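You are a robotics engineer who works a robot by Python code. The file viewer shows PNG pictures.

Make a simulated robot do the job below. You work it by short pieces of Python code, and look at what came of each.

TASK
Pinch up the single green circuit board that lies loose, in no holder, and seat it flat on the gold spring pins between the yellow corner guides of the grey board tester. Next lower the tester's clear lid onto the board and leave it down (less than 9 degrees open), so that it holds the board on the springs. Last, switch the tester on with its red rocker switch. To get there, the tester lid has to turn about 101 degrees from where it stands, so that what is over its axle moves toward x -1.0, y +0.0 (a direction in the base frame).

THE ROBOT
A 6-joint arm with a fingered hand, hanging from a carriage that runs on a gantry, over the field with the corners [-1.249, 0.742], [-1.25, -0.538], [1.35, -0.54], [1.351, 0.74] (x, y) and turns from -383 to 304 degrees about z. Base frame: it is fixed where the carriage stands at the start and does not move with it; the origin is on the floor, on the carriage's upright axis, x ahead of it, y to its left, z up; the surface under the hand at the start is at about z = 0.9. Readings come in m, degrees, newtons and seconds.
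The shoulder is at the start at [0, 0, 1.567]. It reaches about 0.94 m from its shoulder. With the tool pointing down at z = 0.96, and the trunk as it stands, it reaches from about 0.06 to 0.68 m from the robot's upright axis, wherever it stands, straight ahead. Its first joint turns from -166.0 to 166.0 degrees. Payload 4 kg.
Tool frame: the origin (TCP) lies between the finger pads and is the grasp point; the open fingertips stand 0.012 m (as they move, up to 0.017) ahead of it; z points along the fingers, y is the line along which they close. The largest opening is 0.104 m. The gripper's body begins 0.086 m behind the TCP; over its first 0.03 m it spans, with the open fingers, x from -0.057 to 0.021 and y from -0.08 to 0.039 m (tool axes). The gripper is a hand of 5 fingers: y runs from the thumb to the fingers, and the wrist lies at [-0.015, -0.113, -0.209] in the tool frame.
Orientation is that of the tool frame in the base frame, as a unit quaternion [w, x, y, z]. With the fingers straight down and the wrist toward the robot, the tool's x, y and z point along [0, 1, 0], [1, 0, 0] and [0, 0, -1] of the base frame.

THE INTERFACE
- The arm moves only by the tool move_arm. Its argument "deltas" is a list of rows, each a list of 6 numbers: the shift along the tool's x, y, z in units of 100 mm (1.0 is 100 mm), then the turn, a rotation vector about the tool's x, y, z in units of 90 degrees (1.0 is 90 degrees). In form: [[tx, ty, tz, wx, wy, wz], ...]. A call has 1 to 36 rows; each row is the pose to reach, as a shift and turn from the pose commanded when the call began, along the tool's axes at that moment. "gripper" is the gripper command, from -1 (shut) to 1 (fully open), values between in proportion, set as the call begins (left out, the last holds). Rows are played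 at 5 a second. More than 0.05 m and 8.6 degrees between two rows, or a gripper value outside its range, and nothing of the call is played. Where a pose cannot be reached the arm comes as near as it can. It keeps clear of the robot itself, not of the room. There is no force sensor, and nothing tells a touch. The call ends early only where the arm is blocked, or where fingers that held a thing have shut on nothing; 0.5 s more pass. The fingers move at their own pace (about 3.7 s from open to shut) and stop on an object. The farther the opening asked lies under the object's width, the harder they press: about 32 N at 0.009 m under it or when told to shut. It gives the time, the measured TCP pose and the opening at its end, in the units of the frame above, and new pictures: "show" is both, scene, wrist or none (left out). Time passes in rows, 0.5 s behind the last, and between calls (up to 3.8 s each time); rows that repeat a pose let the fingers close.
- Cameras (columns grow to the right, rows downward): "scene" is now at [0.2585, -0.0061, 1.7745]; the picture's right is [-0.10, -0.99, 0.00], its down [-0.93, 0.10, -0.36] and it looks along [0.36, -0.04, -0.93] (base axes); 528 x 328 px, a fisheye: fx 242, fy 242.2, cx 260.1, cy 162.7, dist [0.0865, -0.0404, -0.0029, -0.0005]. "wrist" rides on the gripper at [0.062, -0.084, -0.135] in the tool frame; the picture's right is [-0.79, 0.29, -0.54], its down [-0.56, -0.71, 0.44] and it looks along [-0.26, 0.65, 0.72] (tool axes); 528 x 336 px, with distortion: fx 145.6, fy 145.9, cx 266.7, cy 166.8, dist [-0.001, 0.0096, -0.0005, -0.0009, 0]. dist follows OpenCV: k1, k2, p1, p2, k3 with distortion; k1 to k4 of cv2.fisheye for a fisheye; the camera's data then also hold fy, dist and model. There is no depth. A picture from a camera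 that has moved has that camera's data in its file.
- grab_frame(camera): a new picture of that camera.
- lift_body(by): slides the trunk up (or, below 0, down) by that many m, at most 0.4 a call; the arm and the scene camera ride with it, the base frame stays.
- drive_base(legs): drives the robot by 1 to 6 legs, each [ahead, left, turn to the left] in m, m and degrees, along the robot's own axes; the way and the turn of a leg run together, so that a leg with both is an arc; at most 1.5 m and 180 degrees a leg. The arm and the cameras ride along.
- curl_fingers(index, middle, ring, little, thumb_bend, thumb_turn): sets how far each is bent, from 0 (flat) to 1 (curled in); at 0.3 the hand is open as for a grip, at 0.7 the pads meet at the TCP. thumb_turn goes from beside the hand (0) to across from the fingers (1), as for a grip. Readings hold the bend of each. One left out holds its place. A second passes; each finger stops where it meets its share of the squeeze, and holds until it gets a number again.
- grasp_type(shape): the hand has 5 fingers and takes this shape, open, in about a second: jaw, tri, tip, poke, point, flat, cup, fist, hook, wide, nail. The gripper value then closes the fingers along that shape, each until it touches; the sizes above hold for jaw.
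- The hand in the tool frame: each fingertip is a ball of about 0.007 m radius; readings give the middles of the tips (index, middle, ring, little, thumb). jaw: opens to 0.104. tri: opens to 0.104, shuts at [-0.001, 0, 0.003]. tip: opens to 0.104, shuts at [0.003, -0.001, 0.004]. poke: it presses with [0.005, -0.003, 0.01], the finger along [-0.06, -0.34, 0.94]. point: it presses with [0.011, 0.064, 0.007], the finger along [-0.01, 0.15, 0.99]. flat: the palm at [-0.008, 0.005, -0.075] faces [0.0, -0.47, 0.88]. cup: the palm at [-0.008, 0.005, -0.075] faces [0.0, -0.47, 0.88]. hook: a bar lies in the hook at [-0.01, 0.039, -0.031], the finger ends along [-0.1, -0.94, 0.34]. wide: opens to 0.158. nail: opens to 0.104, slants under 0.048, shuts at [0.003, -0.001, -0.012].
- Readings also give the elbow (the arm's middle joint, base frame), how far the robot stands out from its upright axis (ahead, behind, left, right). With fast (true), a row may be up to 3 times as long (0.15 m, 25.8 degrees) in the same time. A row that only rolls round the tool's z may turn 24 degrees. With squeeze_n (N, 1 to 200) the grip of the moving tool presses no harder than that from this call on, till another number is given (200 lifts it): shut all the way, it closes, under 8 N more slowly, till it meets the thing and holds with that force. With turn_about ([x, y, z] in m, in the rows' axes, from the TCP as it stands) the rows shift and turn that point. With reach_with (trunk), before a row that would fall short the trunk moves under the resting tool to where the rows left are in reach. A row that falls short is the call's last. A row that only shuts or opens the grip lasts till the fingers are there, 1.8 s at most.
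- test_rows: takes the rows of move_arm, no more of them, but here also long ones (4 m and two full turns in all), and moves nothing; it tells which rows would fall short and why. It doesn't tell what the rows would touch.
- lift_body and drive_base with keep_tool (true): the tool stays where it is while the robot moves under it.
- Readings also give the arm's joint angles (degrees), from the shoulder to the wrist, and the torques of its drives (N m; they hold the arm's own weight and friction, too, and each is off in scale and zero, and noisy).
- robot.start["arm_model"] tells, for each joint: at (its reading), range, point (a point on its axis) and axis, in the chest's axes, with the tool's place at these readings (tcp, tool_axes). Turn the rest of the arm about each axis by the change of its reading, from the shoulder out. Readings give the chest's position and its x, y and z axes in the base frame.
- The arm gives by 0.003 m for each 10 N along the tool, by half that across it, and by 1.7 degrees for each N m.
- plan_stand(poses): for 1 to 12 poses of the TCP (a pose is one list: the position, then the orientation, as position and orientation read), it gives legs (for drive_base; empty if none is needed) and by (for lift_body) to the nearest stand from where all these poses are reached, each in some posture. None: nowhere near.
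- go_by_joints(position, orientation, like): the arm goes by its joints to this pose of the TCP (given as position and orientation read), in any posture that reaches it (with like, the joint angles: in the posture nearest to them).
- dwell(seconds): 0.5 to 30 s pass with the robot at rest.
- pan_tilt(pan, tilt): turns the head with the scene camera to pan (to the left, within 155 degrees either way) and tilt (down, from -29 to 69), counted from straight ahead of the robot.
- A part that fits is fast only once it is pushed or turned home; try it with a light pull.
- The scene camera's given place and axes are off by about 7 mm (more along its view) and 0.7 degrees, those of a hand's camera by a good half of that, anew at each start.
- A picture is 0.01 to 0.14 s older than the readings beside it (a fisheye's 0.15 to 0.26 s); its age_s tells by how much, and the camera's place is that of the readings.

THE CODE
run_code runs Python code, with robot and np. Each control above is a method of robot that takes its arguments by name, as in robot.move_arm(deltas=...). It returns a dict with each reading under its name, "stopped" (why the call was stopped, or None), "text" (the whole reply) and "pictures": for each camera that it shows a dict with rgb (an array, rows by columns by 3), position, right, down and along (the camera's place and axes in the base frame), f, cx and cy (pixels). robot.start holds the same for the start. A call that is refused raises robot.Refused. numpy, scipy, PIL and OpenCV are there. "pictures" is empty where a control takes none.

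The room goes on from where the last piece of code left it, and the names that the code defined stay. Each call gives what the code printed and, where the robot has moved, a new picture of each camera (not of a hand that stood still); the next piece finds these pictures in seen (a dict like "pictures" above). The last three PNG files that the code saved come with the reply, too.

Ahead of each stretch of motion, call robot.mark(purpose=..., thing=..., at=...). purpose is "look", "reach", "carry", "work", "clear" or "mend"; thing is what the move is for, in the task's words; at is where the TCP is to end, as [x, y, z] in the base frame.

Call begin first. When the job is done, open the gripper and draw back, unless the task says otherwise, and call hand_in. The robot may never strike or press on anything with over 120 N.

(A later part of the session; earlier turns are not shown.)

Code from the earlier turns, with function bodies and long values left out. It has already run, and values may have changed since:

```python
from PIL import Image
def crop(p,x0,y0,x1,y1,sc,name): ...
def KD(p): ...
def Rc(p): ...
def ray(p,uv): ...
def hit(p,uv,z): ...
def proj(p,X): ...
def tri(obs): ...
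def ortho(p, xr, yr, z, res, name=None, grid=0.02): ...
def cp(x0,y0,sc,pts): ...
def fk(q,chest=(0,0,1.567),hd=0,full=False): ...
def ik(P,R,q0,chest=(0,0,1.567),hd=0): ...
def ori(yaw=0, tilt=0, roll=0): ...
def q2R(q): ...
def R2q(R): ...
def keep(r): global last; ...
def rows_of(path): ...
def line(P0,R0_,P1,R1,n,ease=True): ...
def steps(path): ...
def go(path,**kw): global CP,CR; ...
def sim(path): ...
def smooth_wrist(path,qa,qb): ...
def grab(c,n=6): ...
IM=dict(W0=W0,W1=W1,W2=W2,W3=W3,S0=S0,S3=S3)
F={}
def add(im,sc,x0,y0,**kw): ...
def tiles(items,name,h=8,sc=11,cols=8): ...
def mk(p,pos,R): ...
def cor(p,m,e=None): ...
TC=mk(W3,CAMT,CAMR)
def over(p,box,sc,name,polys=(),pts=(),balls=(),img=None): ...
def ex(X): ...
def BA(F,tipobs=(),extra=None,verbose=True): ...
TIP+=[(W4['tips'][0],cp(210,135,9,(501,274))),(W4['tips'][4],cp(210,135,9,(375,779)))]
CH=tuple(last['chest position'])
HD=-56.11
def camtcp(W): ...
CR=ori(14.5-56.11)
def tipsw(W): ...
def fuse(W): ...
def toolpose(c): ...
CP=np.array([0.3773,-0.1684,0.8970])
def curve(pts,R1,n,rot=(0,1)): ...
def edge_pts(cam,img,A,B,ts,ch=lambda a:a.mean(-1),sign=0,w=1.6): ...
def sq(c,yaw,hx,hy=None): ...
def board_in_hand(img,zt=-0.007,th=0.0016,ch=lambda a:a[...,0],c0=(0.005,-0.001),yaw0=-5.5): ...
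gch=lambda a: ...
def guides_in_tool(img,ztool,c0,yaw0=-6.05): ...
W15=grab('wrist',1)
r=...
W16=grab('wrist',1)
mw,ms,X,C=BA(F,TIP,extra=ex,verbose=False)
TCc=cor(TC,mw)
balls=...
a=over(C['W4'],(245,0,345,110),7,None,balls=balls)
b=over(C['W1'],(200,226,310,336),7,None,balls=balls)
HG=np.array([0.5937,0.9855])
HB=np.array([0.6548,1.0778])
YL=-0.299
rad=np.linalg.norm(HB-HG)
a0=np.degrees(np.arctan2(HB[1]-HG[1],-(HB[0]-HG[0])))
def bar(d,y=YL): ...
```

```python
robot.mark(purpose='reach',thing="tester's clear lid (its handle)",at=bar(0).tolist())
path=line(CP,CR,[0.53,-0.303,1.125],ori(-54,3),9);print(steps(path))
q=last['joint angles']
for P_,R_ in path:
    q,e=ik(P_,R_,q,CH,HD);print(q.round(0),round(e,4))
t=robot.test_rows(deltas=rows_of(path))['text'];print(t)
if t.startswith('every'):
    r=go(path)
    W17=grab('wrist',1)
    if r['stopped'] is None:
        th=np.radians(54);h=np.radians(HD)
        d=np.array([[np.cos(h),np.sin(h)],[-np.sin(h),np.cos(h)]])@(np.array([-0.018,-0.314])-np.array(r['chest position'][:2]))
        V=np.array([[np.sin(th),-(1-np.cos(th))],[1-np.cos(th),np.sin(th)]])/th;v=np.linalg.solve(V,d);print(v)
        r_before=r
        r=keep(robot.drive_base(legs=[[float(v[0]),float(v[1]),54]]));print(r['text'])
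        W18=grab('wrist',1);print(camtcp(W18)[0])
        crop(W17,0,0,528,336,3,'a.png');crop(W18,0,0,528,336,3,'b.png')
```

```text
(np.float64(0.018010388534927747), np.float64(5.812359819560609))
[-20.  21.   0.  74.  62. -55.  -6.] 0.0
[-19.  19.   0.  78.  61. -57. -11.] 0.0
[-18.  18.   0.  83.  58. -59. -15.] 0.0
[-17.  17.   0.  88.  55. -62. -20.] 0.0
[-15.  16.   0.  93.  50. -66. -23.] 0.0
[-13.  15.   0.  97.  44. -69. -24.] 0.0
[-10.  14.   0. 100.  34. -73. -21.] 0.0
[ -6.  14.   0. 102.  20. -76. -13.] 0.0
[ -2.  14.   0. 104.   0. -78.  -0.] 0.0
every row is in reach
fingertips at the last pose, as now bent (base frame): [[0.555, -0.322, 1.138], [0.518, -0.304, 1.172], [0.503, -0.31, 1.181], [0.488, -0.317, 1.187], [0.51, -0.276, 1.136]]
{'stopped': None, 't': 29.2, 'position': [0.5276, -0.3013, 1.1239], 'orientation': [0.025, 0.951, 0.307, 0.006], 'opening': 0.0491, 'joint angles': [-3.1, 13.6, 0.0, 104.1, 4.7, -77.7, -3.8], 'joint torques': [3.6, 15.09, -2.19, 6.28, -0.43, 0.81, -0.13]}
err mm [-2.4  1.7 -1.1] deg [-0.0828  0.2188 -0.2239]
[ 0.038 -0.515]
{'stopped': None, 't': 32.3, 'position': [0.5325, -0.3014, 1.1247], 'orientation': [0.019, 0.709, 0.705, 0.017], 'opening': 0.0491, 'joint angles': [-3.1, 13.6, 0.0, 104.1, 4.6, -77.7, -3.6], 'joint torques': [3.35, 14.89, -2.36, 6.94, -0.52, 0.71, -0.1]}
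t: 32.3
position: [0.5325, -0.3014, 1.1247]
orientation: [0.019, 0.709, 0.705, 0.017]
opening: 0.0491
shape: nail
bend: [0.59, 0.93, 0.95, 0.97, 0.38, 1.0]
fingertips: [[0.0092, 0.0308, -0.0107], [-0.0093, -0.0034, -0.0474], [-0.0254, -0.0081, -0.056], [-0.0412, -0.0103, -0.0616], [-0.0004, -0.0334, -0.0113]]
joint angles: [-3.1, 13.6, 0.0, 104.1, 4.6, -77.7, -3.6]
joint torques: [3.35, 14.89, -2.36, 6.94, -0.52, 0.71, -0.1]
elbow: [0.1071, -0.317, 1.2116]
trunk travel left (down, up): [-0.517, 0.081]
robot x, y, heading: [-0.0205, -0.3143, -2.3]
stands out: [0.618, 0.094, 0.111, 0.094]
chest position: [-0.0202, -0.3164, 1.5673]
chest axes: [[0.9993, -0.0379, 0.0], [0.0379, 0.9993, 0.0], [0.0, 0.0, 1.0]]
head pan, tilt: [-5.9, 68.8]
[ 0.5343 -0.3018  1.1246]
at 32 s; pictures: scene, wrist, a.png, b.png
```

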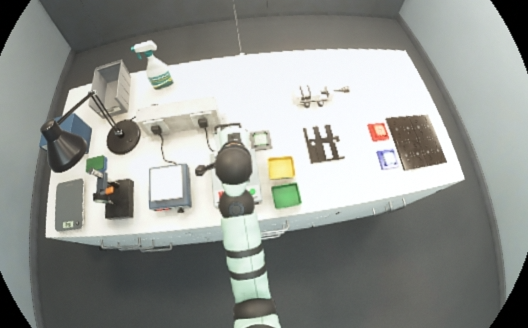

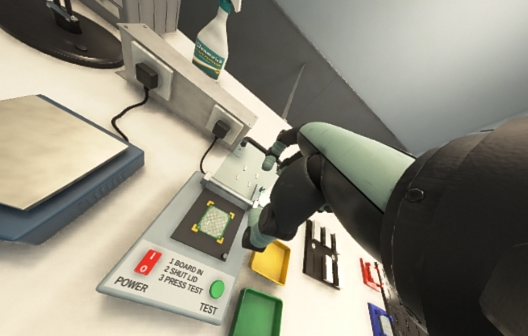

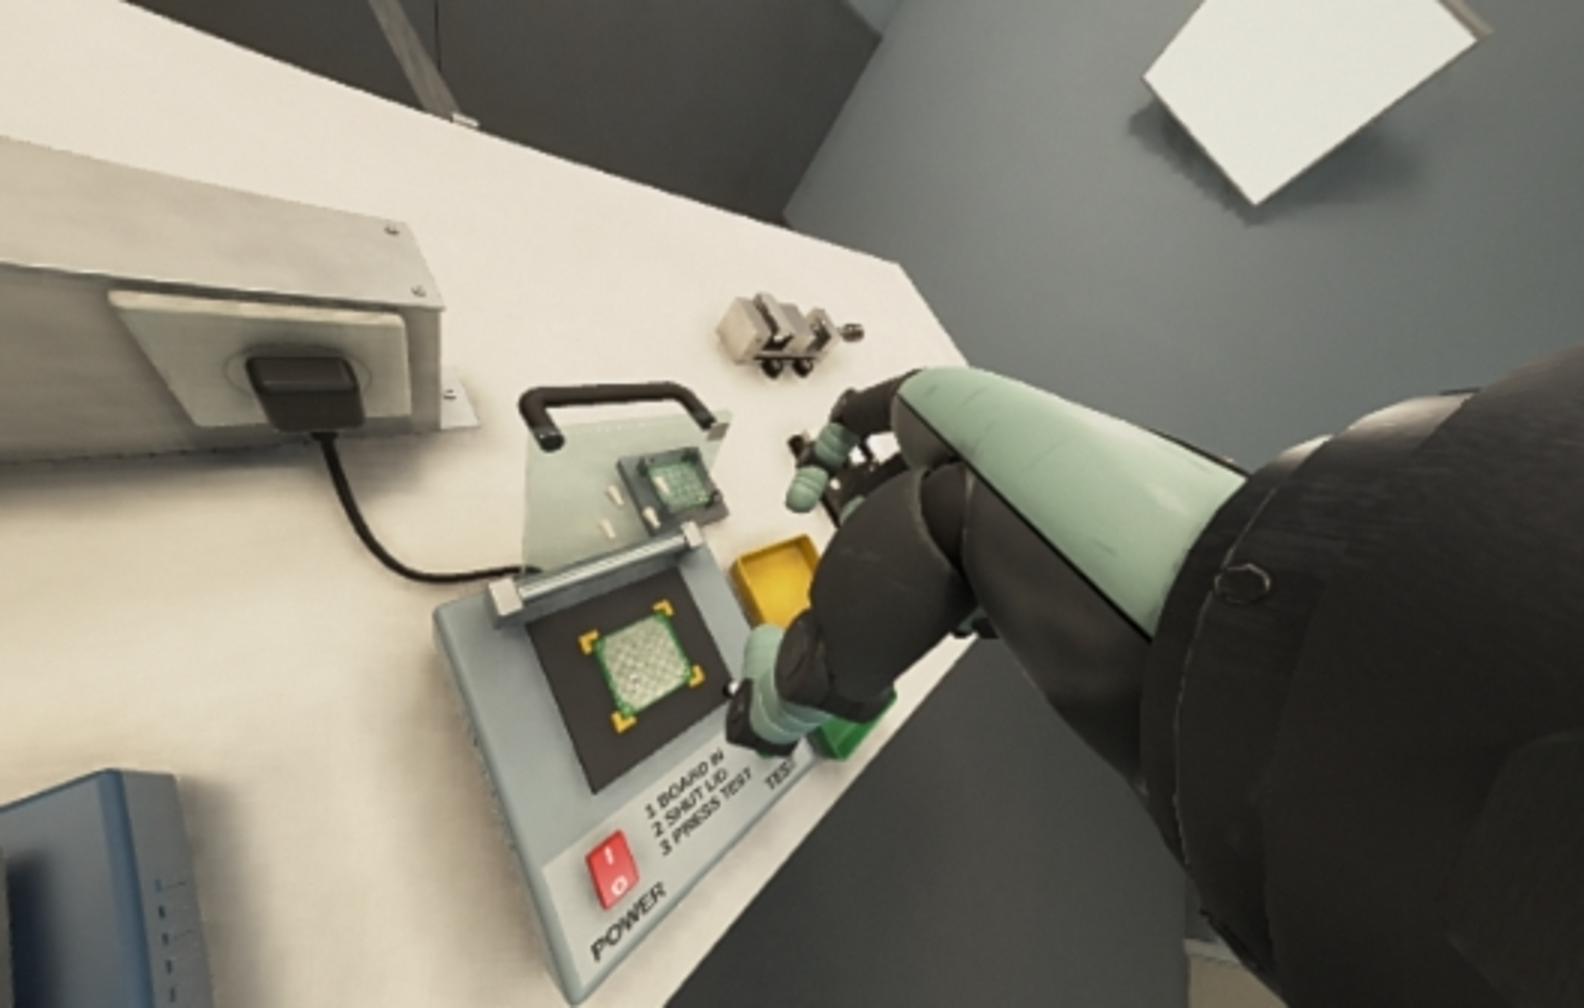

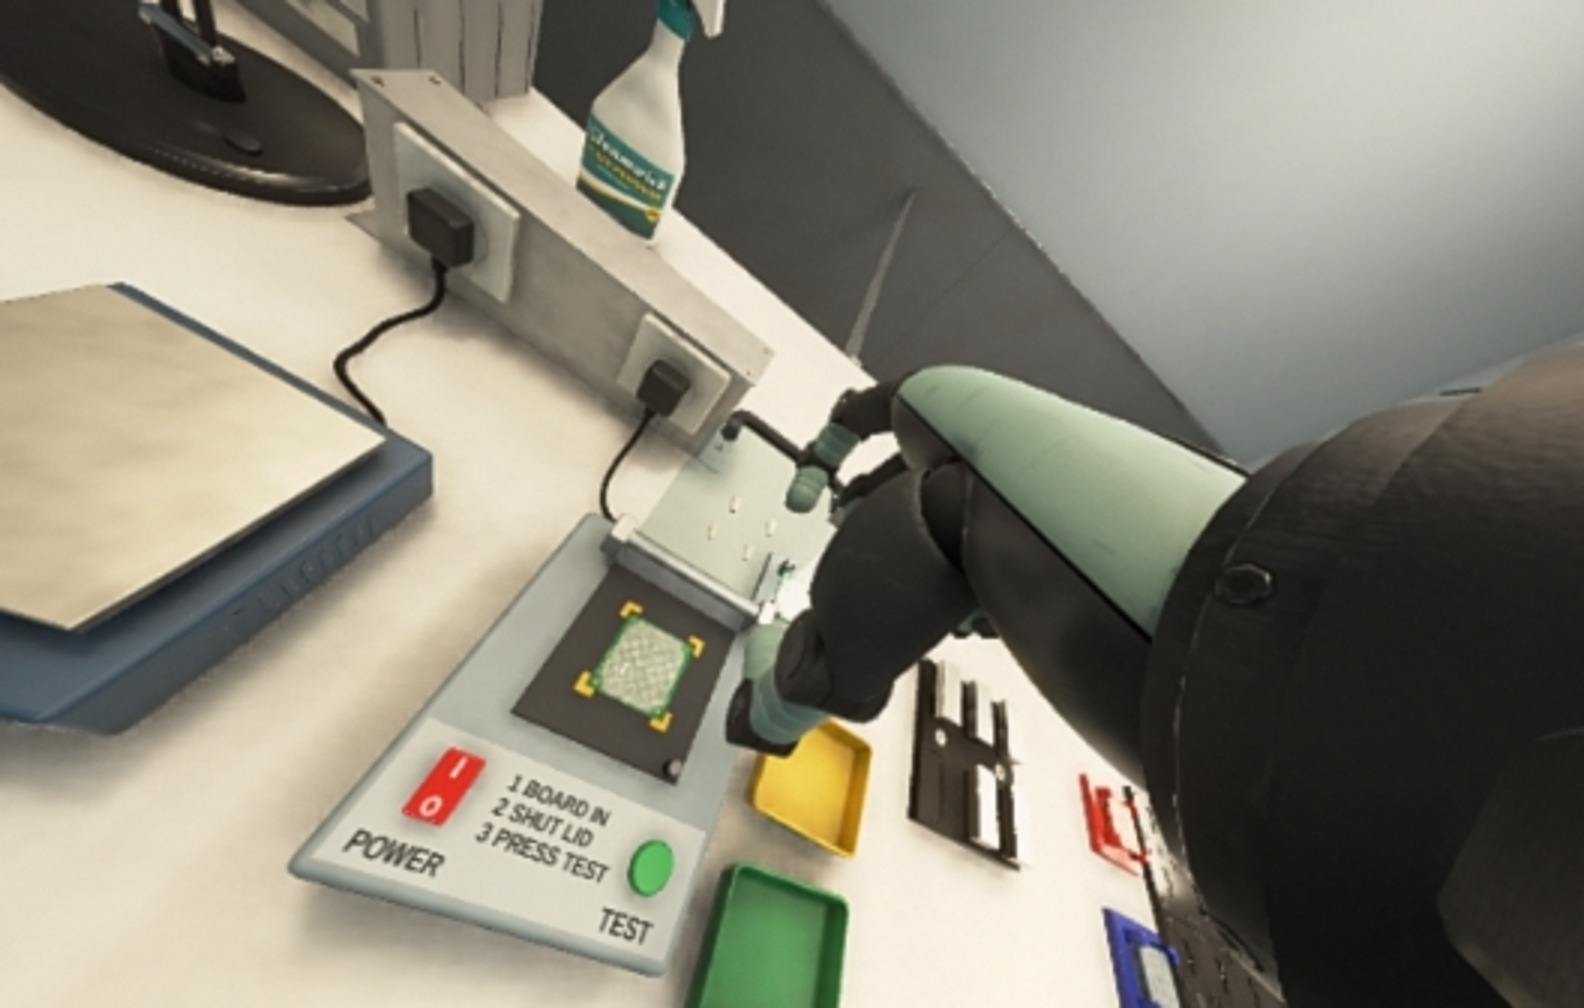

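```python
CH=tuple(last['chest position']);HD=-2.17
CP=np.array([0.5335,-0.3015,1.1247]);CR=ori(-0.15,3)
r=keep(robot.grasp_type(shape='tri'));print(r['fingertips'])
Rg=ori(0,-22);pre=bar(0)-Rg[:,2]*0.036
path=curve([(0.585,-0.3005,1.135),(0.635,-0.2995,1.133),(0.663,YL,1.123),pre],Rg,13,rot=(0.15,0.95));print(steps(path))
q=last['joint angles']
for P_,R_ in path:
    q,e=ik(P_,R_,q,CH,HD);print(P_,q.round(0),round(e,4))
t=robot.test_rows(deltas=rows_of(path))['text'];print(t)
if t.startswith('every'):
    r=go(path,gripper=-0.6,squeeze_n=8);print(r['fingertips'])
    W19=grab('wrist',1);fuse(W19);print(W19['ft'])
    balls=[(bar(0,y),.0045) for y in(-0.27,-0.299,-0.33)]
    over(cor(W19,mw),(150,100,350,300),6,'a.png',balls=balls)
```

```text
{'stopped': None, 't': 33.2, 'position': [0.5325, -0.3016, 1.1247], 'orientation': [0.019, 0.709, 0.705, 0.017], 'opening': 0.0946, 'joint angles': [-3.1, 13.6, 0.0, 104.1, 4.5, -77.6, -3.5], 'joint torques': [3.49, 14.92, -2.39, 6.53, -0.38, 0.7, -0.2]}
[[0.0106, 0.0583, 0.0028], [-0.0102, 0.0544, 0.0041], [-0.0254, -0.0081, -0.056], [-0.0412, -0.0103, -0.0616], [-0.0008, -0.0577, 0.0022]]
(np.float64(0.014655197239871355), np.float64(3.120788096123385))
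[ 0.5393 -0.3014  1.1265] [ -2.  15.   0. 103.   1. -78.  -1.] 0.0
[ 0.5476 -0.3012  1.129 ] [ -2.  16.   0. 102.   1. -77.  -1.] 0.0
[ 0.5581 -0.301   1.1317] [ -3.  18.   0.  99.   1. -78.  -1.] 0.0
[ 0.5702 -0.3008  1.1339] [ -3.  21.   0.  95.   2. -80.  -2.] 0.0
[ 0.5836 -0.3005  1.135 ] [ -3.  25.   0.  90.   3. -82.  -2.] 0.0
[ 0.5978 -0.3002  1.1349] [ -3.  29.   0.  85.   3. -83.  -2.] 0.0
[ 0.6125 -0.2999  1.1344] [ -3.  34.   0.  78.   3. -84.  -2.] 0.0
[ 0.6268 -0.2997  1.1336] [ -3.  38.   0.  70.   2. -84.  -2.] 0.0
[ 0.6402 -0.2994  1.1323] [ -3.  43.   0.  62.   1. -83.  -1.] 0.0
[ 0.6532 -0.2991  1.1287] [ -2.  48.   0.  52.   1. -81.  -0.] 0.0
[ 0.6621 -0.299   1.1238] [ -2.  53.   0.  41.   0. -78.  -0.] 0.0
[ 0.6663 -0.299   1.1175] [ -2.  57.   0.  32.   0. -74.   0.] 0.0
[ 0.6683 -0.299   1.1112] [ -2.  58.   0.  28.   0. -72.   0.] 0.0
every row is in reach
fingertips at the last pose, as now bent (base frame): [[0.721, -0.289, 1.086], [0.722, -0.31, 1.085], [0.683, -0.326, 1.166], [0.682, -0.342, 1.172], [0.614, -0.3, 1.132]]
{'stopped': None, 't': 36.5, 'position': [0.6675, -0.298, 1.1113], 'orientation': [-0.135, 0.693, 0.695, -0.135], 'opening': 0.02, 'joint angles': [-2.4, 58.3, 0.0, 28.9, 0.1, -72.2, 0.0], 'joint torques': [3.47, 26.54, -2.47, 6.76, -0.36, 0.22, -0.21]}
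err mm [-0.7858  1.      0.1214] deg [0.0309 0.0159 0.1591]
[[0.0072, 0.0173, 0.0042], [-0.0099, 0.0183, 0.0041], [-0.0267, -0.0072, -0.0545], [-0.0412, -0.0103, -0.0616], [0.0004, -0.0187, 0.0029]]
[ 0.6674 -0.299   1.1116]
at 37 s; pictures: scene, wrist, a.png
```

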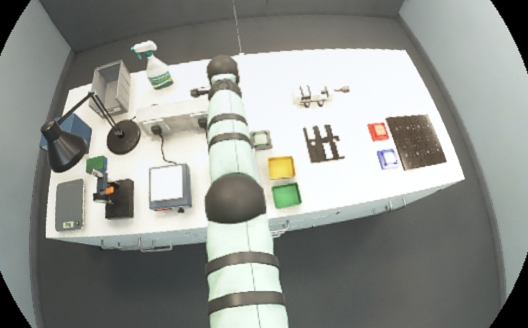

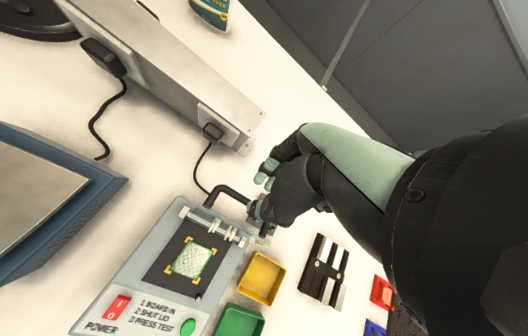

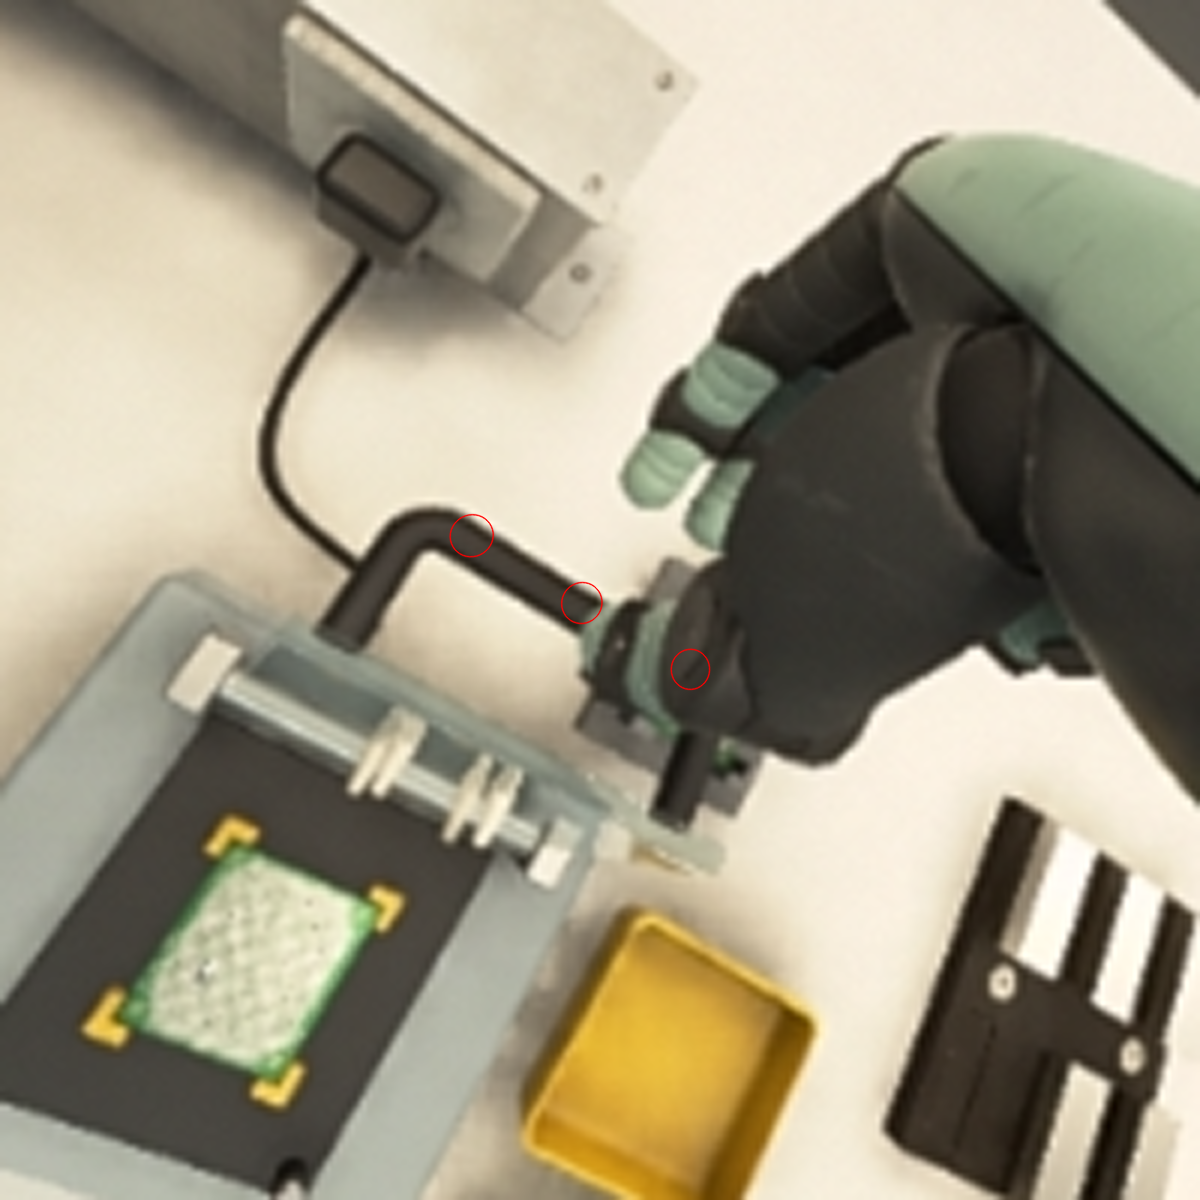

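```python
IM['W19']=W19
add('W19',6,150,100,oFL=(226,815),oFR=(406,900),oNR=(283,1108),oNL=(81,1033))
mw,ms,X,C=BA(F,TIP,extra=ex,verbose=False);TCc=cor(TC,mw)
p,R=toolpose(C['W19']);print(p,CP)
def cyl_obs(k,c,r,ys):
    cam=C[k];o=np.array([cam['position'][0],cam['position'][2]]);d=np.array(c)-o;d/=np.linalg.norm(d);n=np.array([-d[1],d[0]]);out=[]
    for sg in(1,-1):
        e=np.array(c)+sg*r*n;uv=edge_pts(cam,IM[k],[e[0],ys[0],e[1]],[e[0],ys[1],e[1]],np.linspace(0,1,6),w=2.5)
        dd=ray(cam,uv)[:,[0,2]];dd/=np.linalg.norm(dd,axis=1,keepdims=True);out.append(np.median(dd,0))
    m=out[0]+out[1];m/=np.linalg.norm(m)
    return o,m,np.linalg.norm(out[0]-out[1])/2*np.linalg.norm(np.array(c)-o)
A=np.zeros((2,2));b=np.zeros(2)
for k,ys in(('W19',(-0.275,-0.295)),('W16',(-0.295,-0.32)),('W1',(-0.275,-0.32))):
    o,m,rr=cyl_obs(k,HB,.0045,ys);M=np.eye(2)-np.outer(m,m);w=1/np.linalg.norm(HB-o)**2;A+=M*w;b+=M@o*w;print(k,rr,np.cross(np.r_[m,0],np.r_[HB-o,0])[2])
HB=np.linalg.solve(A,b);print(HB)
rad=np.linalg.norm(HB-HG);a0=np.degrees(np.arctan2(HB[1]-HG[1],-(HB[0]-HG[0])));print(rad,a0)
OFF=CP-p;print('off',OFF,'bar in tool',R.T@(bar(0)-p))
if np.linalg.norm(HB-[0.6548,1.0778])<0.003 and np.linalg.norm(OFF)<0.003:
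    P=bar(0)+OFF*[1,0,1]+Rg@np.array([0,0.0015,-0.0005])
    r=go([(CP+(P-CP)*u,Rg) for u in(0.12,0.35,0.62,0.85,1)],gripper=-0.7);print(r['fingertips'])
    W20=grab('wrist',1);fuse(W20)
    crop(W20,180,120,320,260,8,'a.png')
```

```text
[ 0.6677 -0.2994  1.1116] [ 0.6683 -0.299   1.1112]
W19 0.0046480570225226805 0.0015361063993459892
W16 0.005072987862659344 0.0002444119435476566
W1 0.0048379618616269365 0.0013764182239030393
[0.6532 1.0789]
0.1107440930032007 122.4974427667971
off [ 0.0006  0.0004 -0.0004] bar in tool [ 0.0004 -0.0012  0.0357]
{'stopped': None, 't': 38.0, 'position': [0.6531, -0.3003, 1.0786], 'orientation': [-0.134, 0.694, 0.694, -0.134], 'opening': 0.0163, 'joint angles': [-2.3, 54.5, 0.0, 30.6, 0.1, -70.1, 0.0], 'joint torques': [3.64, 25.67, -2.31, 6.49, -0.45, 0.28, -0.13]}
err mm [-2.2799 -1.3     0.1801] deg [ 0.     -0.1432  0.    ]
[[0.0075, 0.0146, 0.0044], [-0.0092, 0.0151, 0.0039], [-0.0267, -0.0072, -0.0545], [-0.0412, -0.0103, -0.0616], [-0.0004, -0.0149, 0.003]]
at 38 s; pictures: scene, wrist, a.png
```

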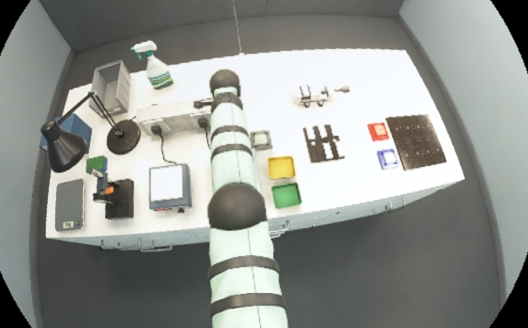

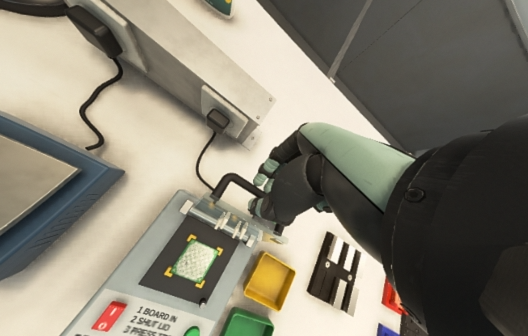

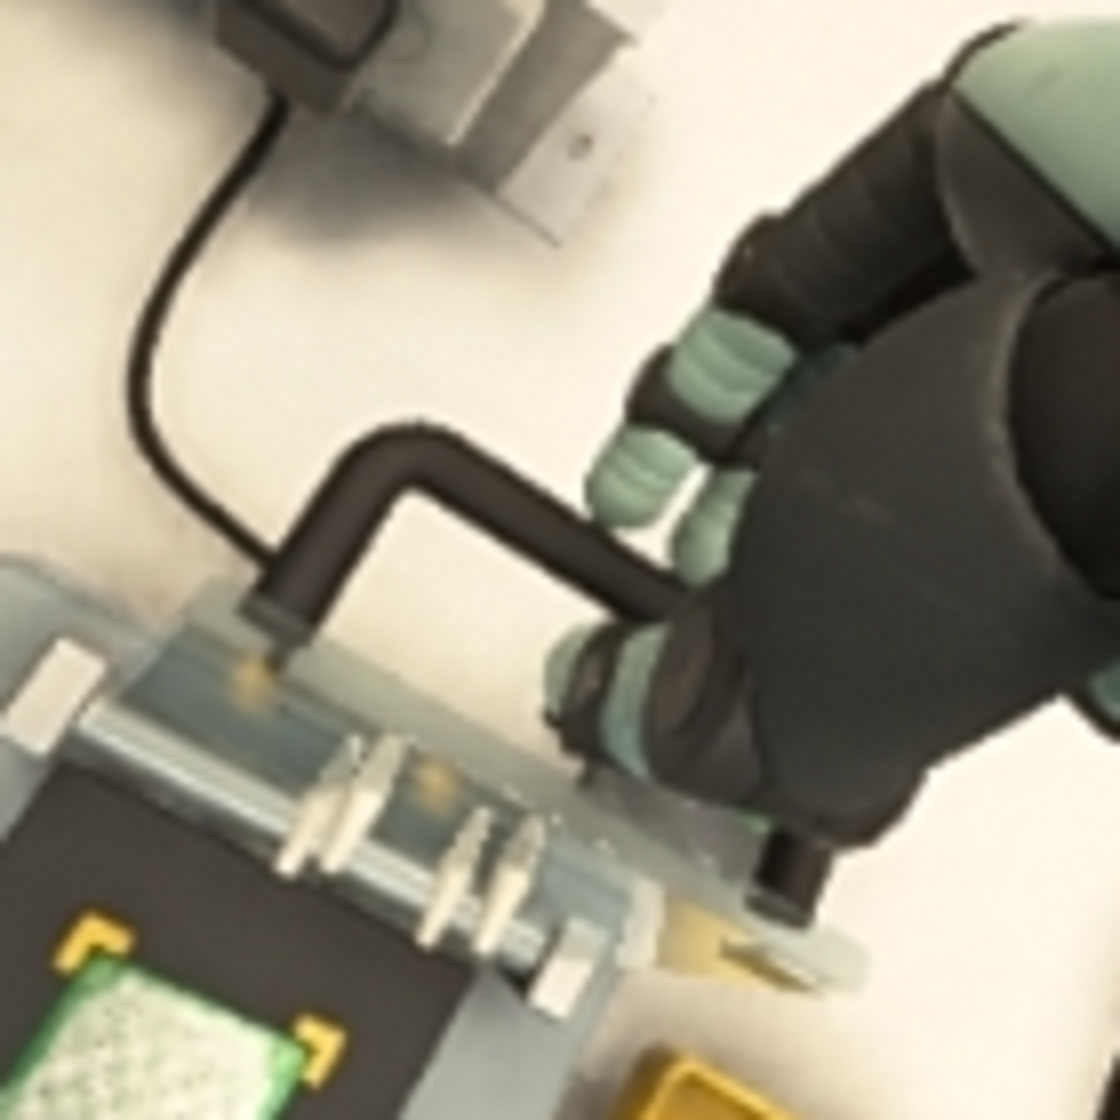

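```python
OFF=np.array([0.0012,0,-0.0003])
r=go([(bar(0)+OFF,Rg)],gripper=-1,squeeze_n=8);print(r['fingertips'])
W21=grab('wrist',1);fuse(W21)
def lidpose(d): return bar(d)+OFF,ori(0,-22+74*d/105)
if r['stopped'] is None and 0.003<r['opening']<0.012:
    robot.mark(purpose='work',thing="tester's clear lid",at=bar(105).tolist())
    ds=[2,6,12,19,26,33,40,47,54,60,65,68]
    path=[lidpose(d) for d in ds];print(steps(path))
    r=go(path);print(r['fingertips'])
W22=grab('wrist',1);fuse(W22)
bl=[(np.array([x,0,0]),.0047) for x in(0.03,0.015)]
a=over(TCc,(180,120,320,260),5.5,None,balls=bl,img=W21);b=over(TCc,(180,120,320,260),5.5,None,balls=bl,img=W22)
Image.fromarray(np.hstack([a,b])).save('a.png')
```

```text
{'stopped': None, 't': 38.7, 'position': [0.6555, -0.3005, 1.0788], 'orientation': [-0.134, 0.694, 0.694, -0.134], 'opening': 0.0046, 'joint angles': [-2.4, 54.5, 0.0, 30.7, 0.2, -70.1, 0.0], 'joint torques': [2.49, 26.33, -2.32, 5.67, -0.43, 0.13, -0.11]}
err mm [ 1.1014 -1.5     0.1967] deg [ 0.     -0.1432  0.    ]
[[0.0063, 0.0081, 0.0038], [-0.0108, 0.0073, 0.0043], [-0.0267, -0.0072, -0.0545], [-0.0412, -0.0103, -0.0616], [-0.0004, -0.0149, 0.003]]
(np.float64(0.013521530279915588), np.float64(4.933333333333338))
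{'stopped': None, 't': 41.7, 'position': [0.5318, -0.3005, 1.0753], 'orientation': [0.163, 0.688, 0.689, 0.159], 'opening': 0.0035, 'joint angles': [-2.7, -1.0, 0.0, 101.5, 0.7, -37.3, -0.4], 'joint torques': [3.62, 11.76, -2.63, 8.49, -0.32, 1.14, -0.12]}
err mm [ 1.2134 -1.5    -0.0556] deg [-0.334  -0.3995  0.0063]
[[0.006, 0.0067, 0.0035], [-0.0108, 0.0073, 0.0043], [-0.0269, -0.005, -0.0652], [-0.0433, -0.0069, -0.0708], [0.0, -0.0126, 0.0036]]
at 42 s; pictures: scene, wrist, a.png
```

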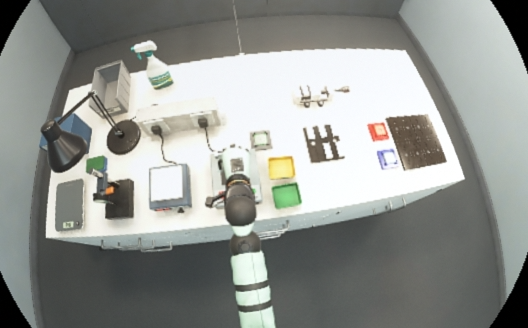

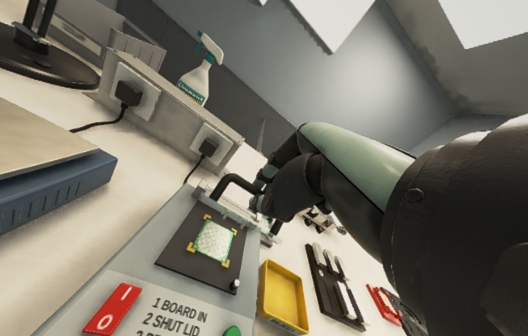

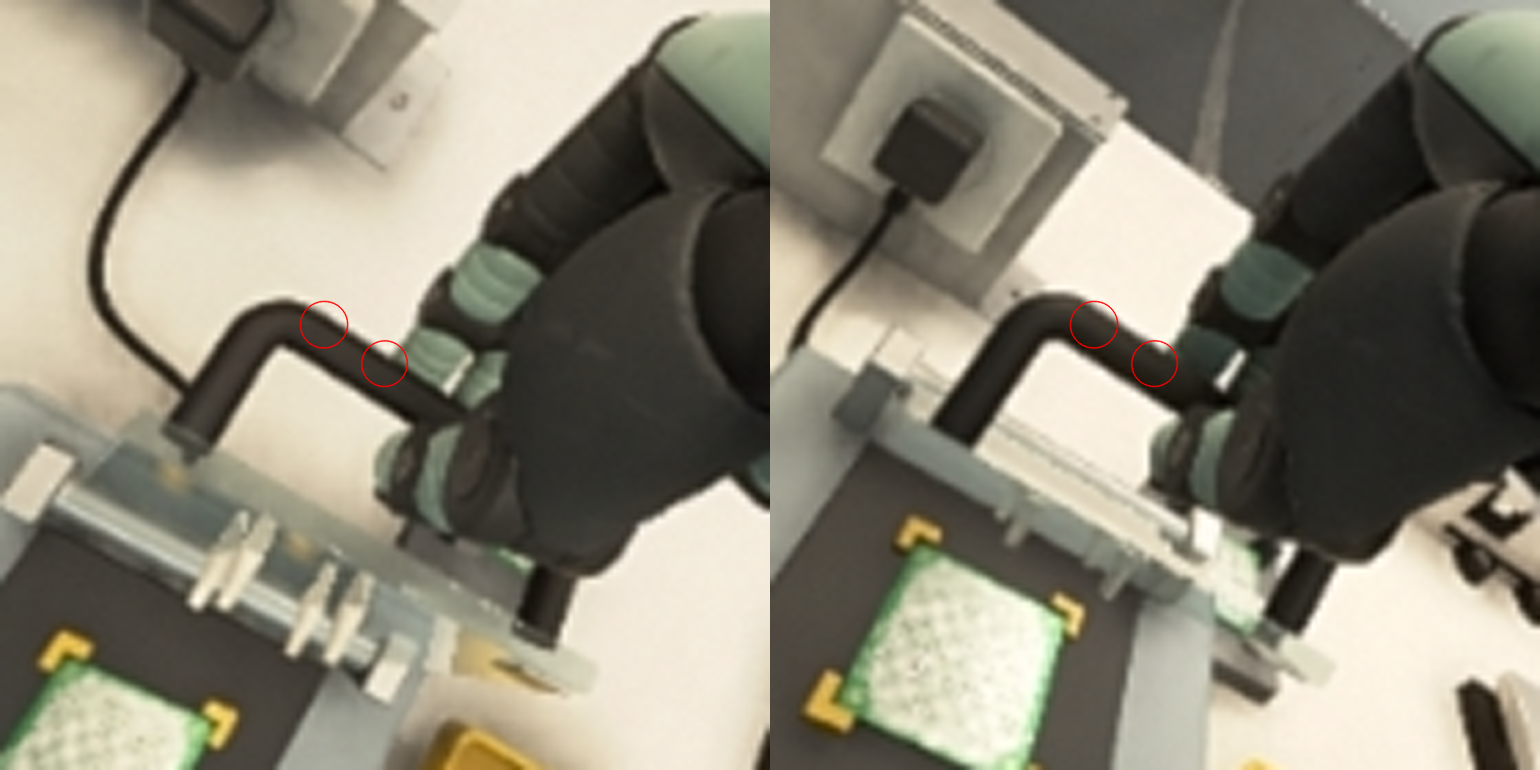

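```python
ds=[71,76,82,88,93,97,100,102.5,104]
path=[lidpose(d) for d in ds]
r=go(path);print(r['fingertips'])
W23=grab('wrist',1);fuse(W23);S23=grab('scene',1)
over(TCc,(130,130,320,300),7,'a.png',balls=bl,img=W23)
crop(S23,190,120,290,230,9,'b.png')
```

```text
{'stopped': None, 't': 43.9, 'position': [0.4919, -0.2994, 1.021], 'orientation': [0.308, 0.638, 0.637, 0.305], 'opening': 0.0033, 'joint angles': [-3.1, -9.4, 0.0, 82.9, 1.2, 14.9, 0.1], 'joint torques': [3.95, 7.22, -2.51, 7.6, -0.03, 1.53, -0.04]}
err mm [ 2.0228 -0.4     0.6651] deg [-0.184  -0.0598 -0.1782]
[[0.006, 0.0067, 0.0035], [-0.0099, 0.0072, 0.0034], [-0.0269, -0.005, -0.0652], [-0.0433, -0.0069, -0.0708], [0.0, -0.0126, 0.0036]]
at 44 s; pictures: scene, wrist, a.png, b.png
```

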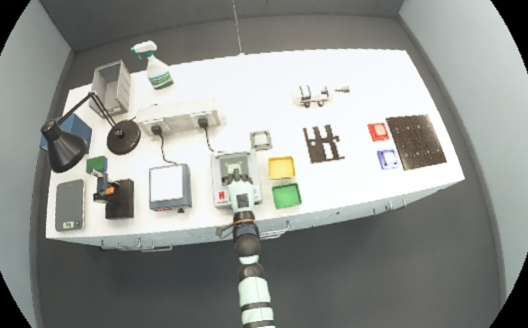

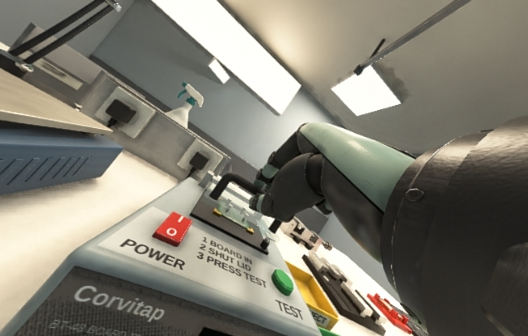

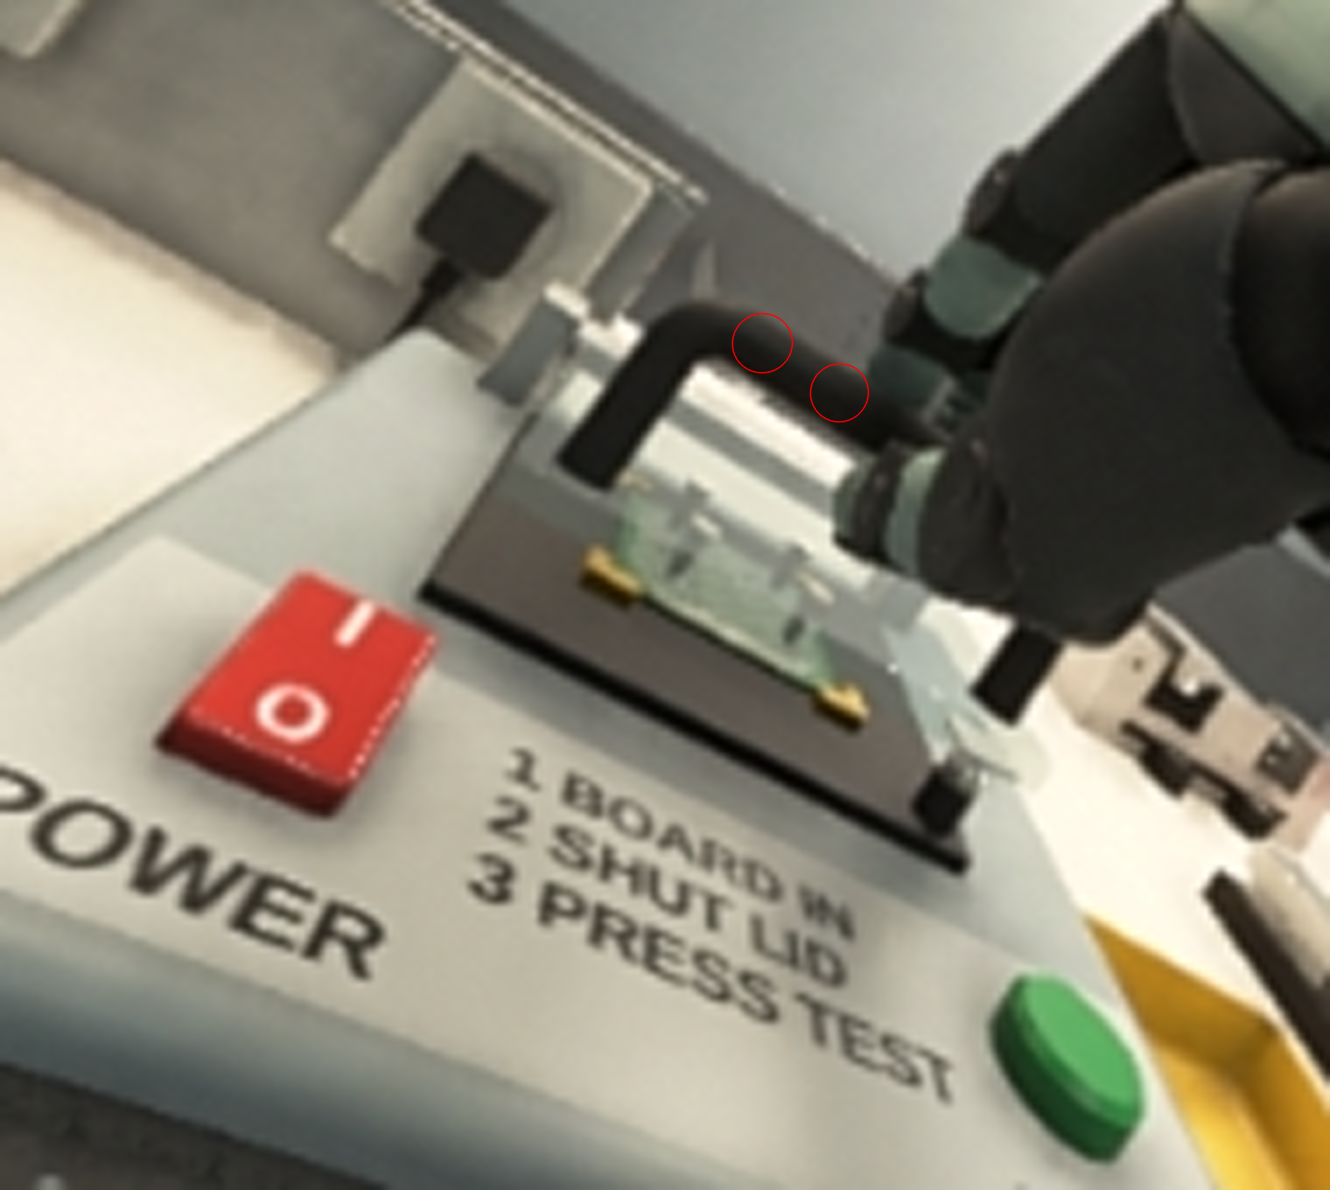

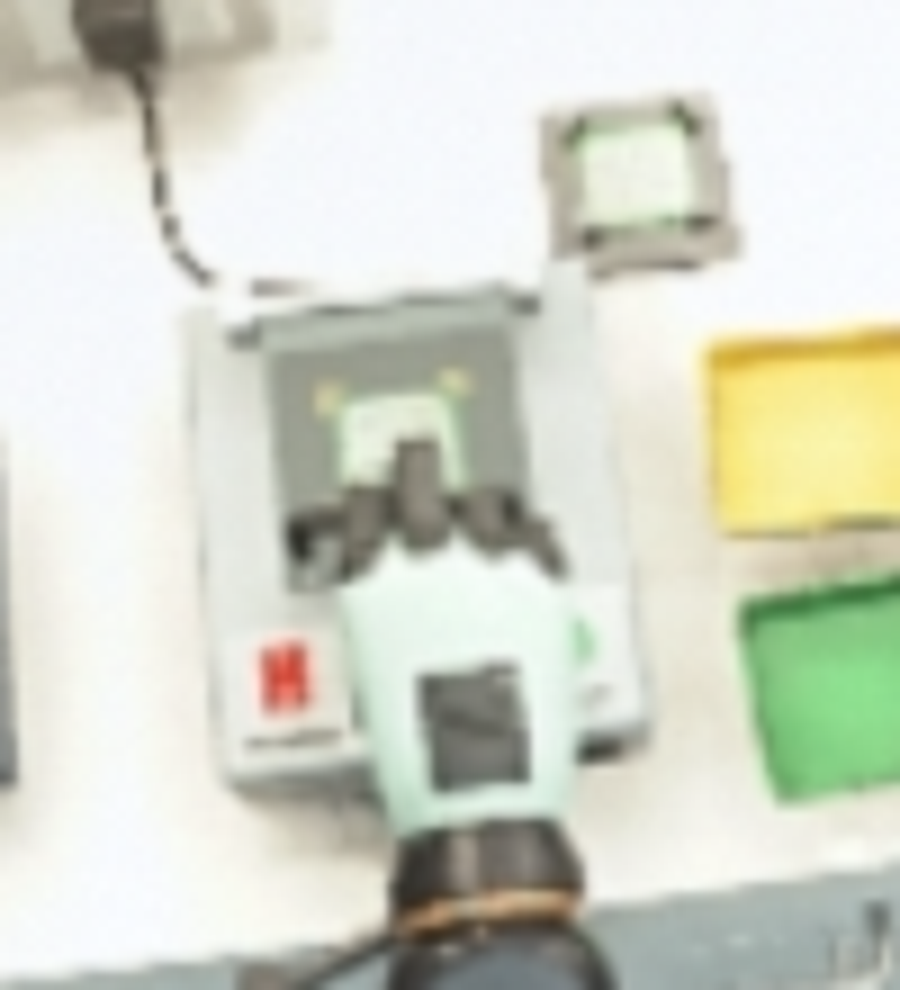

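```python
IM['W23']=W23;IM['W18']=W18;fuse(W18)
add('W23',7,130,130,nNL=(428,581),nNR=(972,858),oNL=(586,555),oNR=(867,713),rI=(353,622),rO=(292,713),gb=(1075,1050),rFL=(303,567),rFR=(440,633),rNR=(348,785),rNL=(185,712))
add('W18',3,0,0,nNL=(513,709),nNR=(675,785),oNL=(573,690),oNR=(664,730),oFL=(629,601),oFR=(705,643),rI=(458,767),rO=(430,806),gb=(652,866),rFL=(450,746),rFR=(486,759),rNR=(443,826),rNL=(404,812),pFR=(386,439),pNR=(74,630))
mw,ms,X,C=BA(F,TIP,extra=ex,verbose=False);TCc=cor(TC,mw)
for n in F:
    if 'W23' in F[n]: print(n,X[n],proj(C['W23'],X[n])[0]-F[n]['W23'])
p,R=toolpose(C['W23']);print(p,CP)
a=over(C['W23'],(190,160,290,260),8,None,balls=[(bar(104,y),.0047) for y in(-0.27,-0.285)],pts=[[0.5195,-0.286,0.9715],[0.5195,-0.312,0.9715],[0.5445,-0.286,0.9715]],polys=[[[0.478,-0.249,0.9855],[0.478,-0.349,0.9855],[0.478,-0.349,0.9915],[0.478,-0.249,0.9915]]])
b=over(C['W23'],(190,160,290,260),8,None)
Image.fromarray(np.hstack([a,b])).save('a.png')
```

```text
gb [ 0.4461 -0.3526  0.97  ] [ 0.0992 -0.3293]
nNL [ 0.4835 -0.2498  0.9678] [0.2521 0.0856]
nNR [ 0.4826 -0.3477  0.9689] [-0.0705 -0.0233]
oNR [ 0.5032 -0.3273  0.9734] [0.167  0.2782]
oNL [ 0.5028 -0.2692  0.9735] [0.238  0.8924]
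rI [ 0.4551 -0.2442  0.9732] [-0.2437 -0.349 ]
rO [ 0.44   -0.2447  0.9704] [-0.1893 -0.0743]
rFL [ 0.4607 -0.2361  0.9732] [-0.104  -0.0805]
rFR [ 0.4609 -0.2533  0.9734] [-0.2637 -0.173 ]
rNR [ 0.4354 -0.2533  0.9693] [0.1956 0.1295]
rNL [ 0.4356 -0.237   0.9693] [0.0677 0.053 ]
[ 0.4916 -0.3003  1.0208] [ 0.4899 -0.299   1.0203]
at 44 s; pictures: a.png
```

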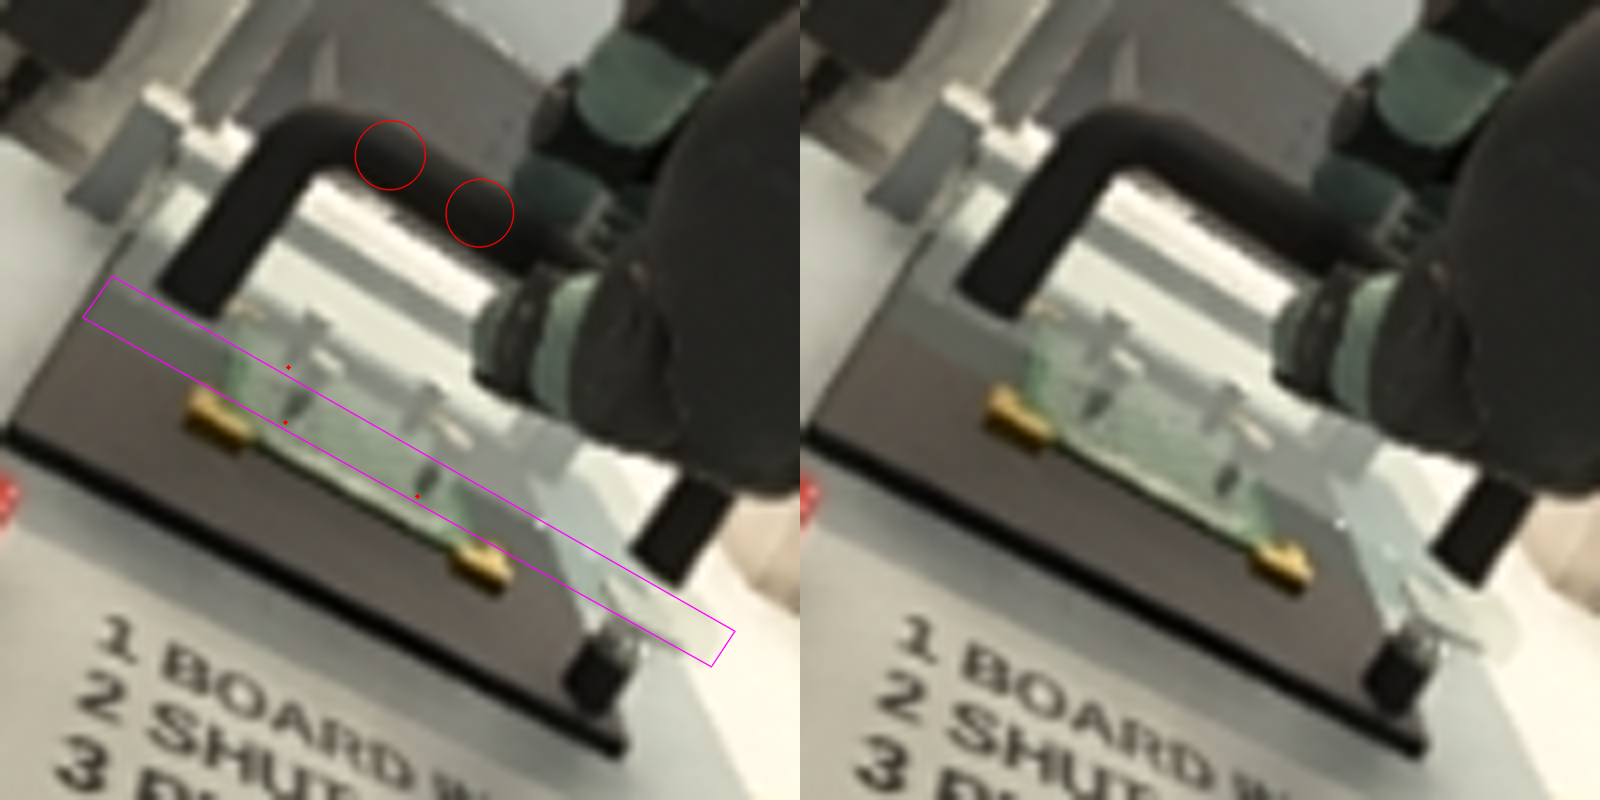

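```python
r=go([lidpose(105.2)])
W24=grab('wrist',1);fuse(W24)
robot.mark(purpose='clear',thing="tester's clear lid",at=[0.455,-0.272,1.035])
r=go([(CP,CR)],gripper=-0.64);print(r['fingertips'])
W25=grab('wrist',1);fuse(W25)
if r['stopped'] is None and r['opening']>0.014:
    z=CR[:,2]
    path=curve([CP-z*0.016,CP-z*0.03+[0,0.004,0],(0.455,-0.272,1.035)],ori(0,32),7,rot=(0.25,1));print(steps(path))
    r=go(path)
W26=grab('wrist',1);fuse(W26)
a=over(TCc,(190,160,290,260),8,None,img=W24);b=over(TCc,(190,160,290,260),8,None,img=W25)
Image.fromarray(np.hstack([a,b])).save('a.png')
over(cor(W26,mw),(150,120,320,290),7,'b.png',balls=[(bar(105,y),.0047) for y in(-0.27,-0.285)],polys=[[X[n] for n in('rFL','rFR','rNR','rNL')]])
```

```text
{'stopped': None, 't': 44.6, 'position': [0.4908, -0.2994, 1.0181], 'orientation': [0.314, 0.635, 0.634, 0.31], 'opening': 0.0032, 'joint angles': [-3.2, -9.2, 0.0, 81.6, 1.4, 16.8, 0.2], 'joint torques': [3.13, 7.0, -2.45, 7.44, -0.29, 1.66, -0.04]}
err mm [ 1.6356 -0.4    -0.0278] deg [-0.2555 -0.2281 -0.2152]
{'stopped': None, 't': 46.1, 'position': [0.4899, -0.2999, 1.0187], 'orientation': [0.313, 0.635, 0.634, 0.309], 'opening': 0.018, 'joint angles': [-3.1, -9.2, 0.0, 81.7, 1.2, 16.6, 0.1], 'joint torques': [3.15, 7.32, -2.66, 6.55, -0.39, 1.14, -0.14]}
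err mm [ 0.7356 -0.9     0.5722] deg [-0.2557 -0.0826 -0.2154]
[[0.0067, 0.0177, 0.0039], [-0.0093, 0.0157, 0.0036], [-0.0251, -0.0069, -0.0559], [-0.0425, -0.0087, -0.0626], [-0.0001, -0.017, 0.0033]]
(np.float64(0.010433583034302793), np.float64(4.963795455597205))
{'stopped': None, 't': 47.9, 'position': [0.4569, -0.2727, 1.0348], 'orientation': [0.196, 0.681, 0.678, 0.195], 'opening': 0.018, 'joint angles': [-11.2, -13.8, 0.0, 103.1, 9.1, -20.2, 0.1], 'joint torques': [3.22, 6.32, -2.25, 6.97, -0.29, 1.05, -0.2]}
err mm [ 1.9 -0.7 -0.2] deg [-0.0109 -0.1023 -0.256 ]
at 48 s; pictures: scene, wrist, a.png, b.png
```

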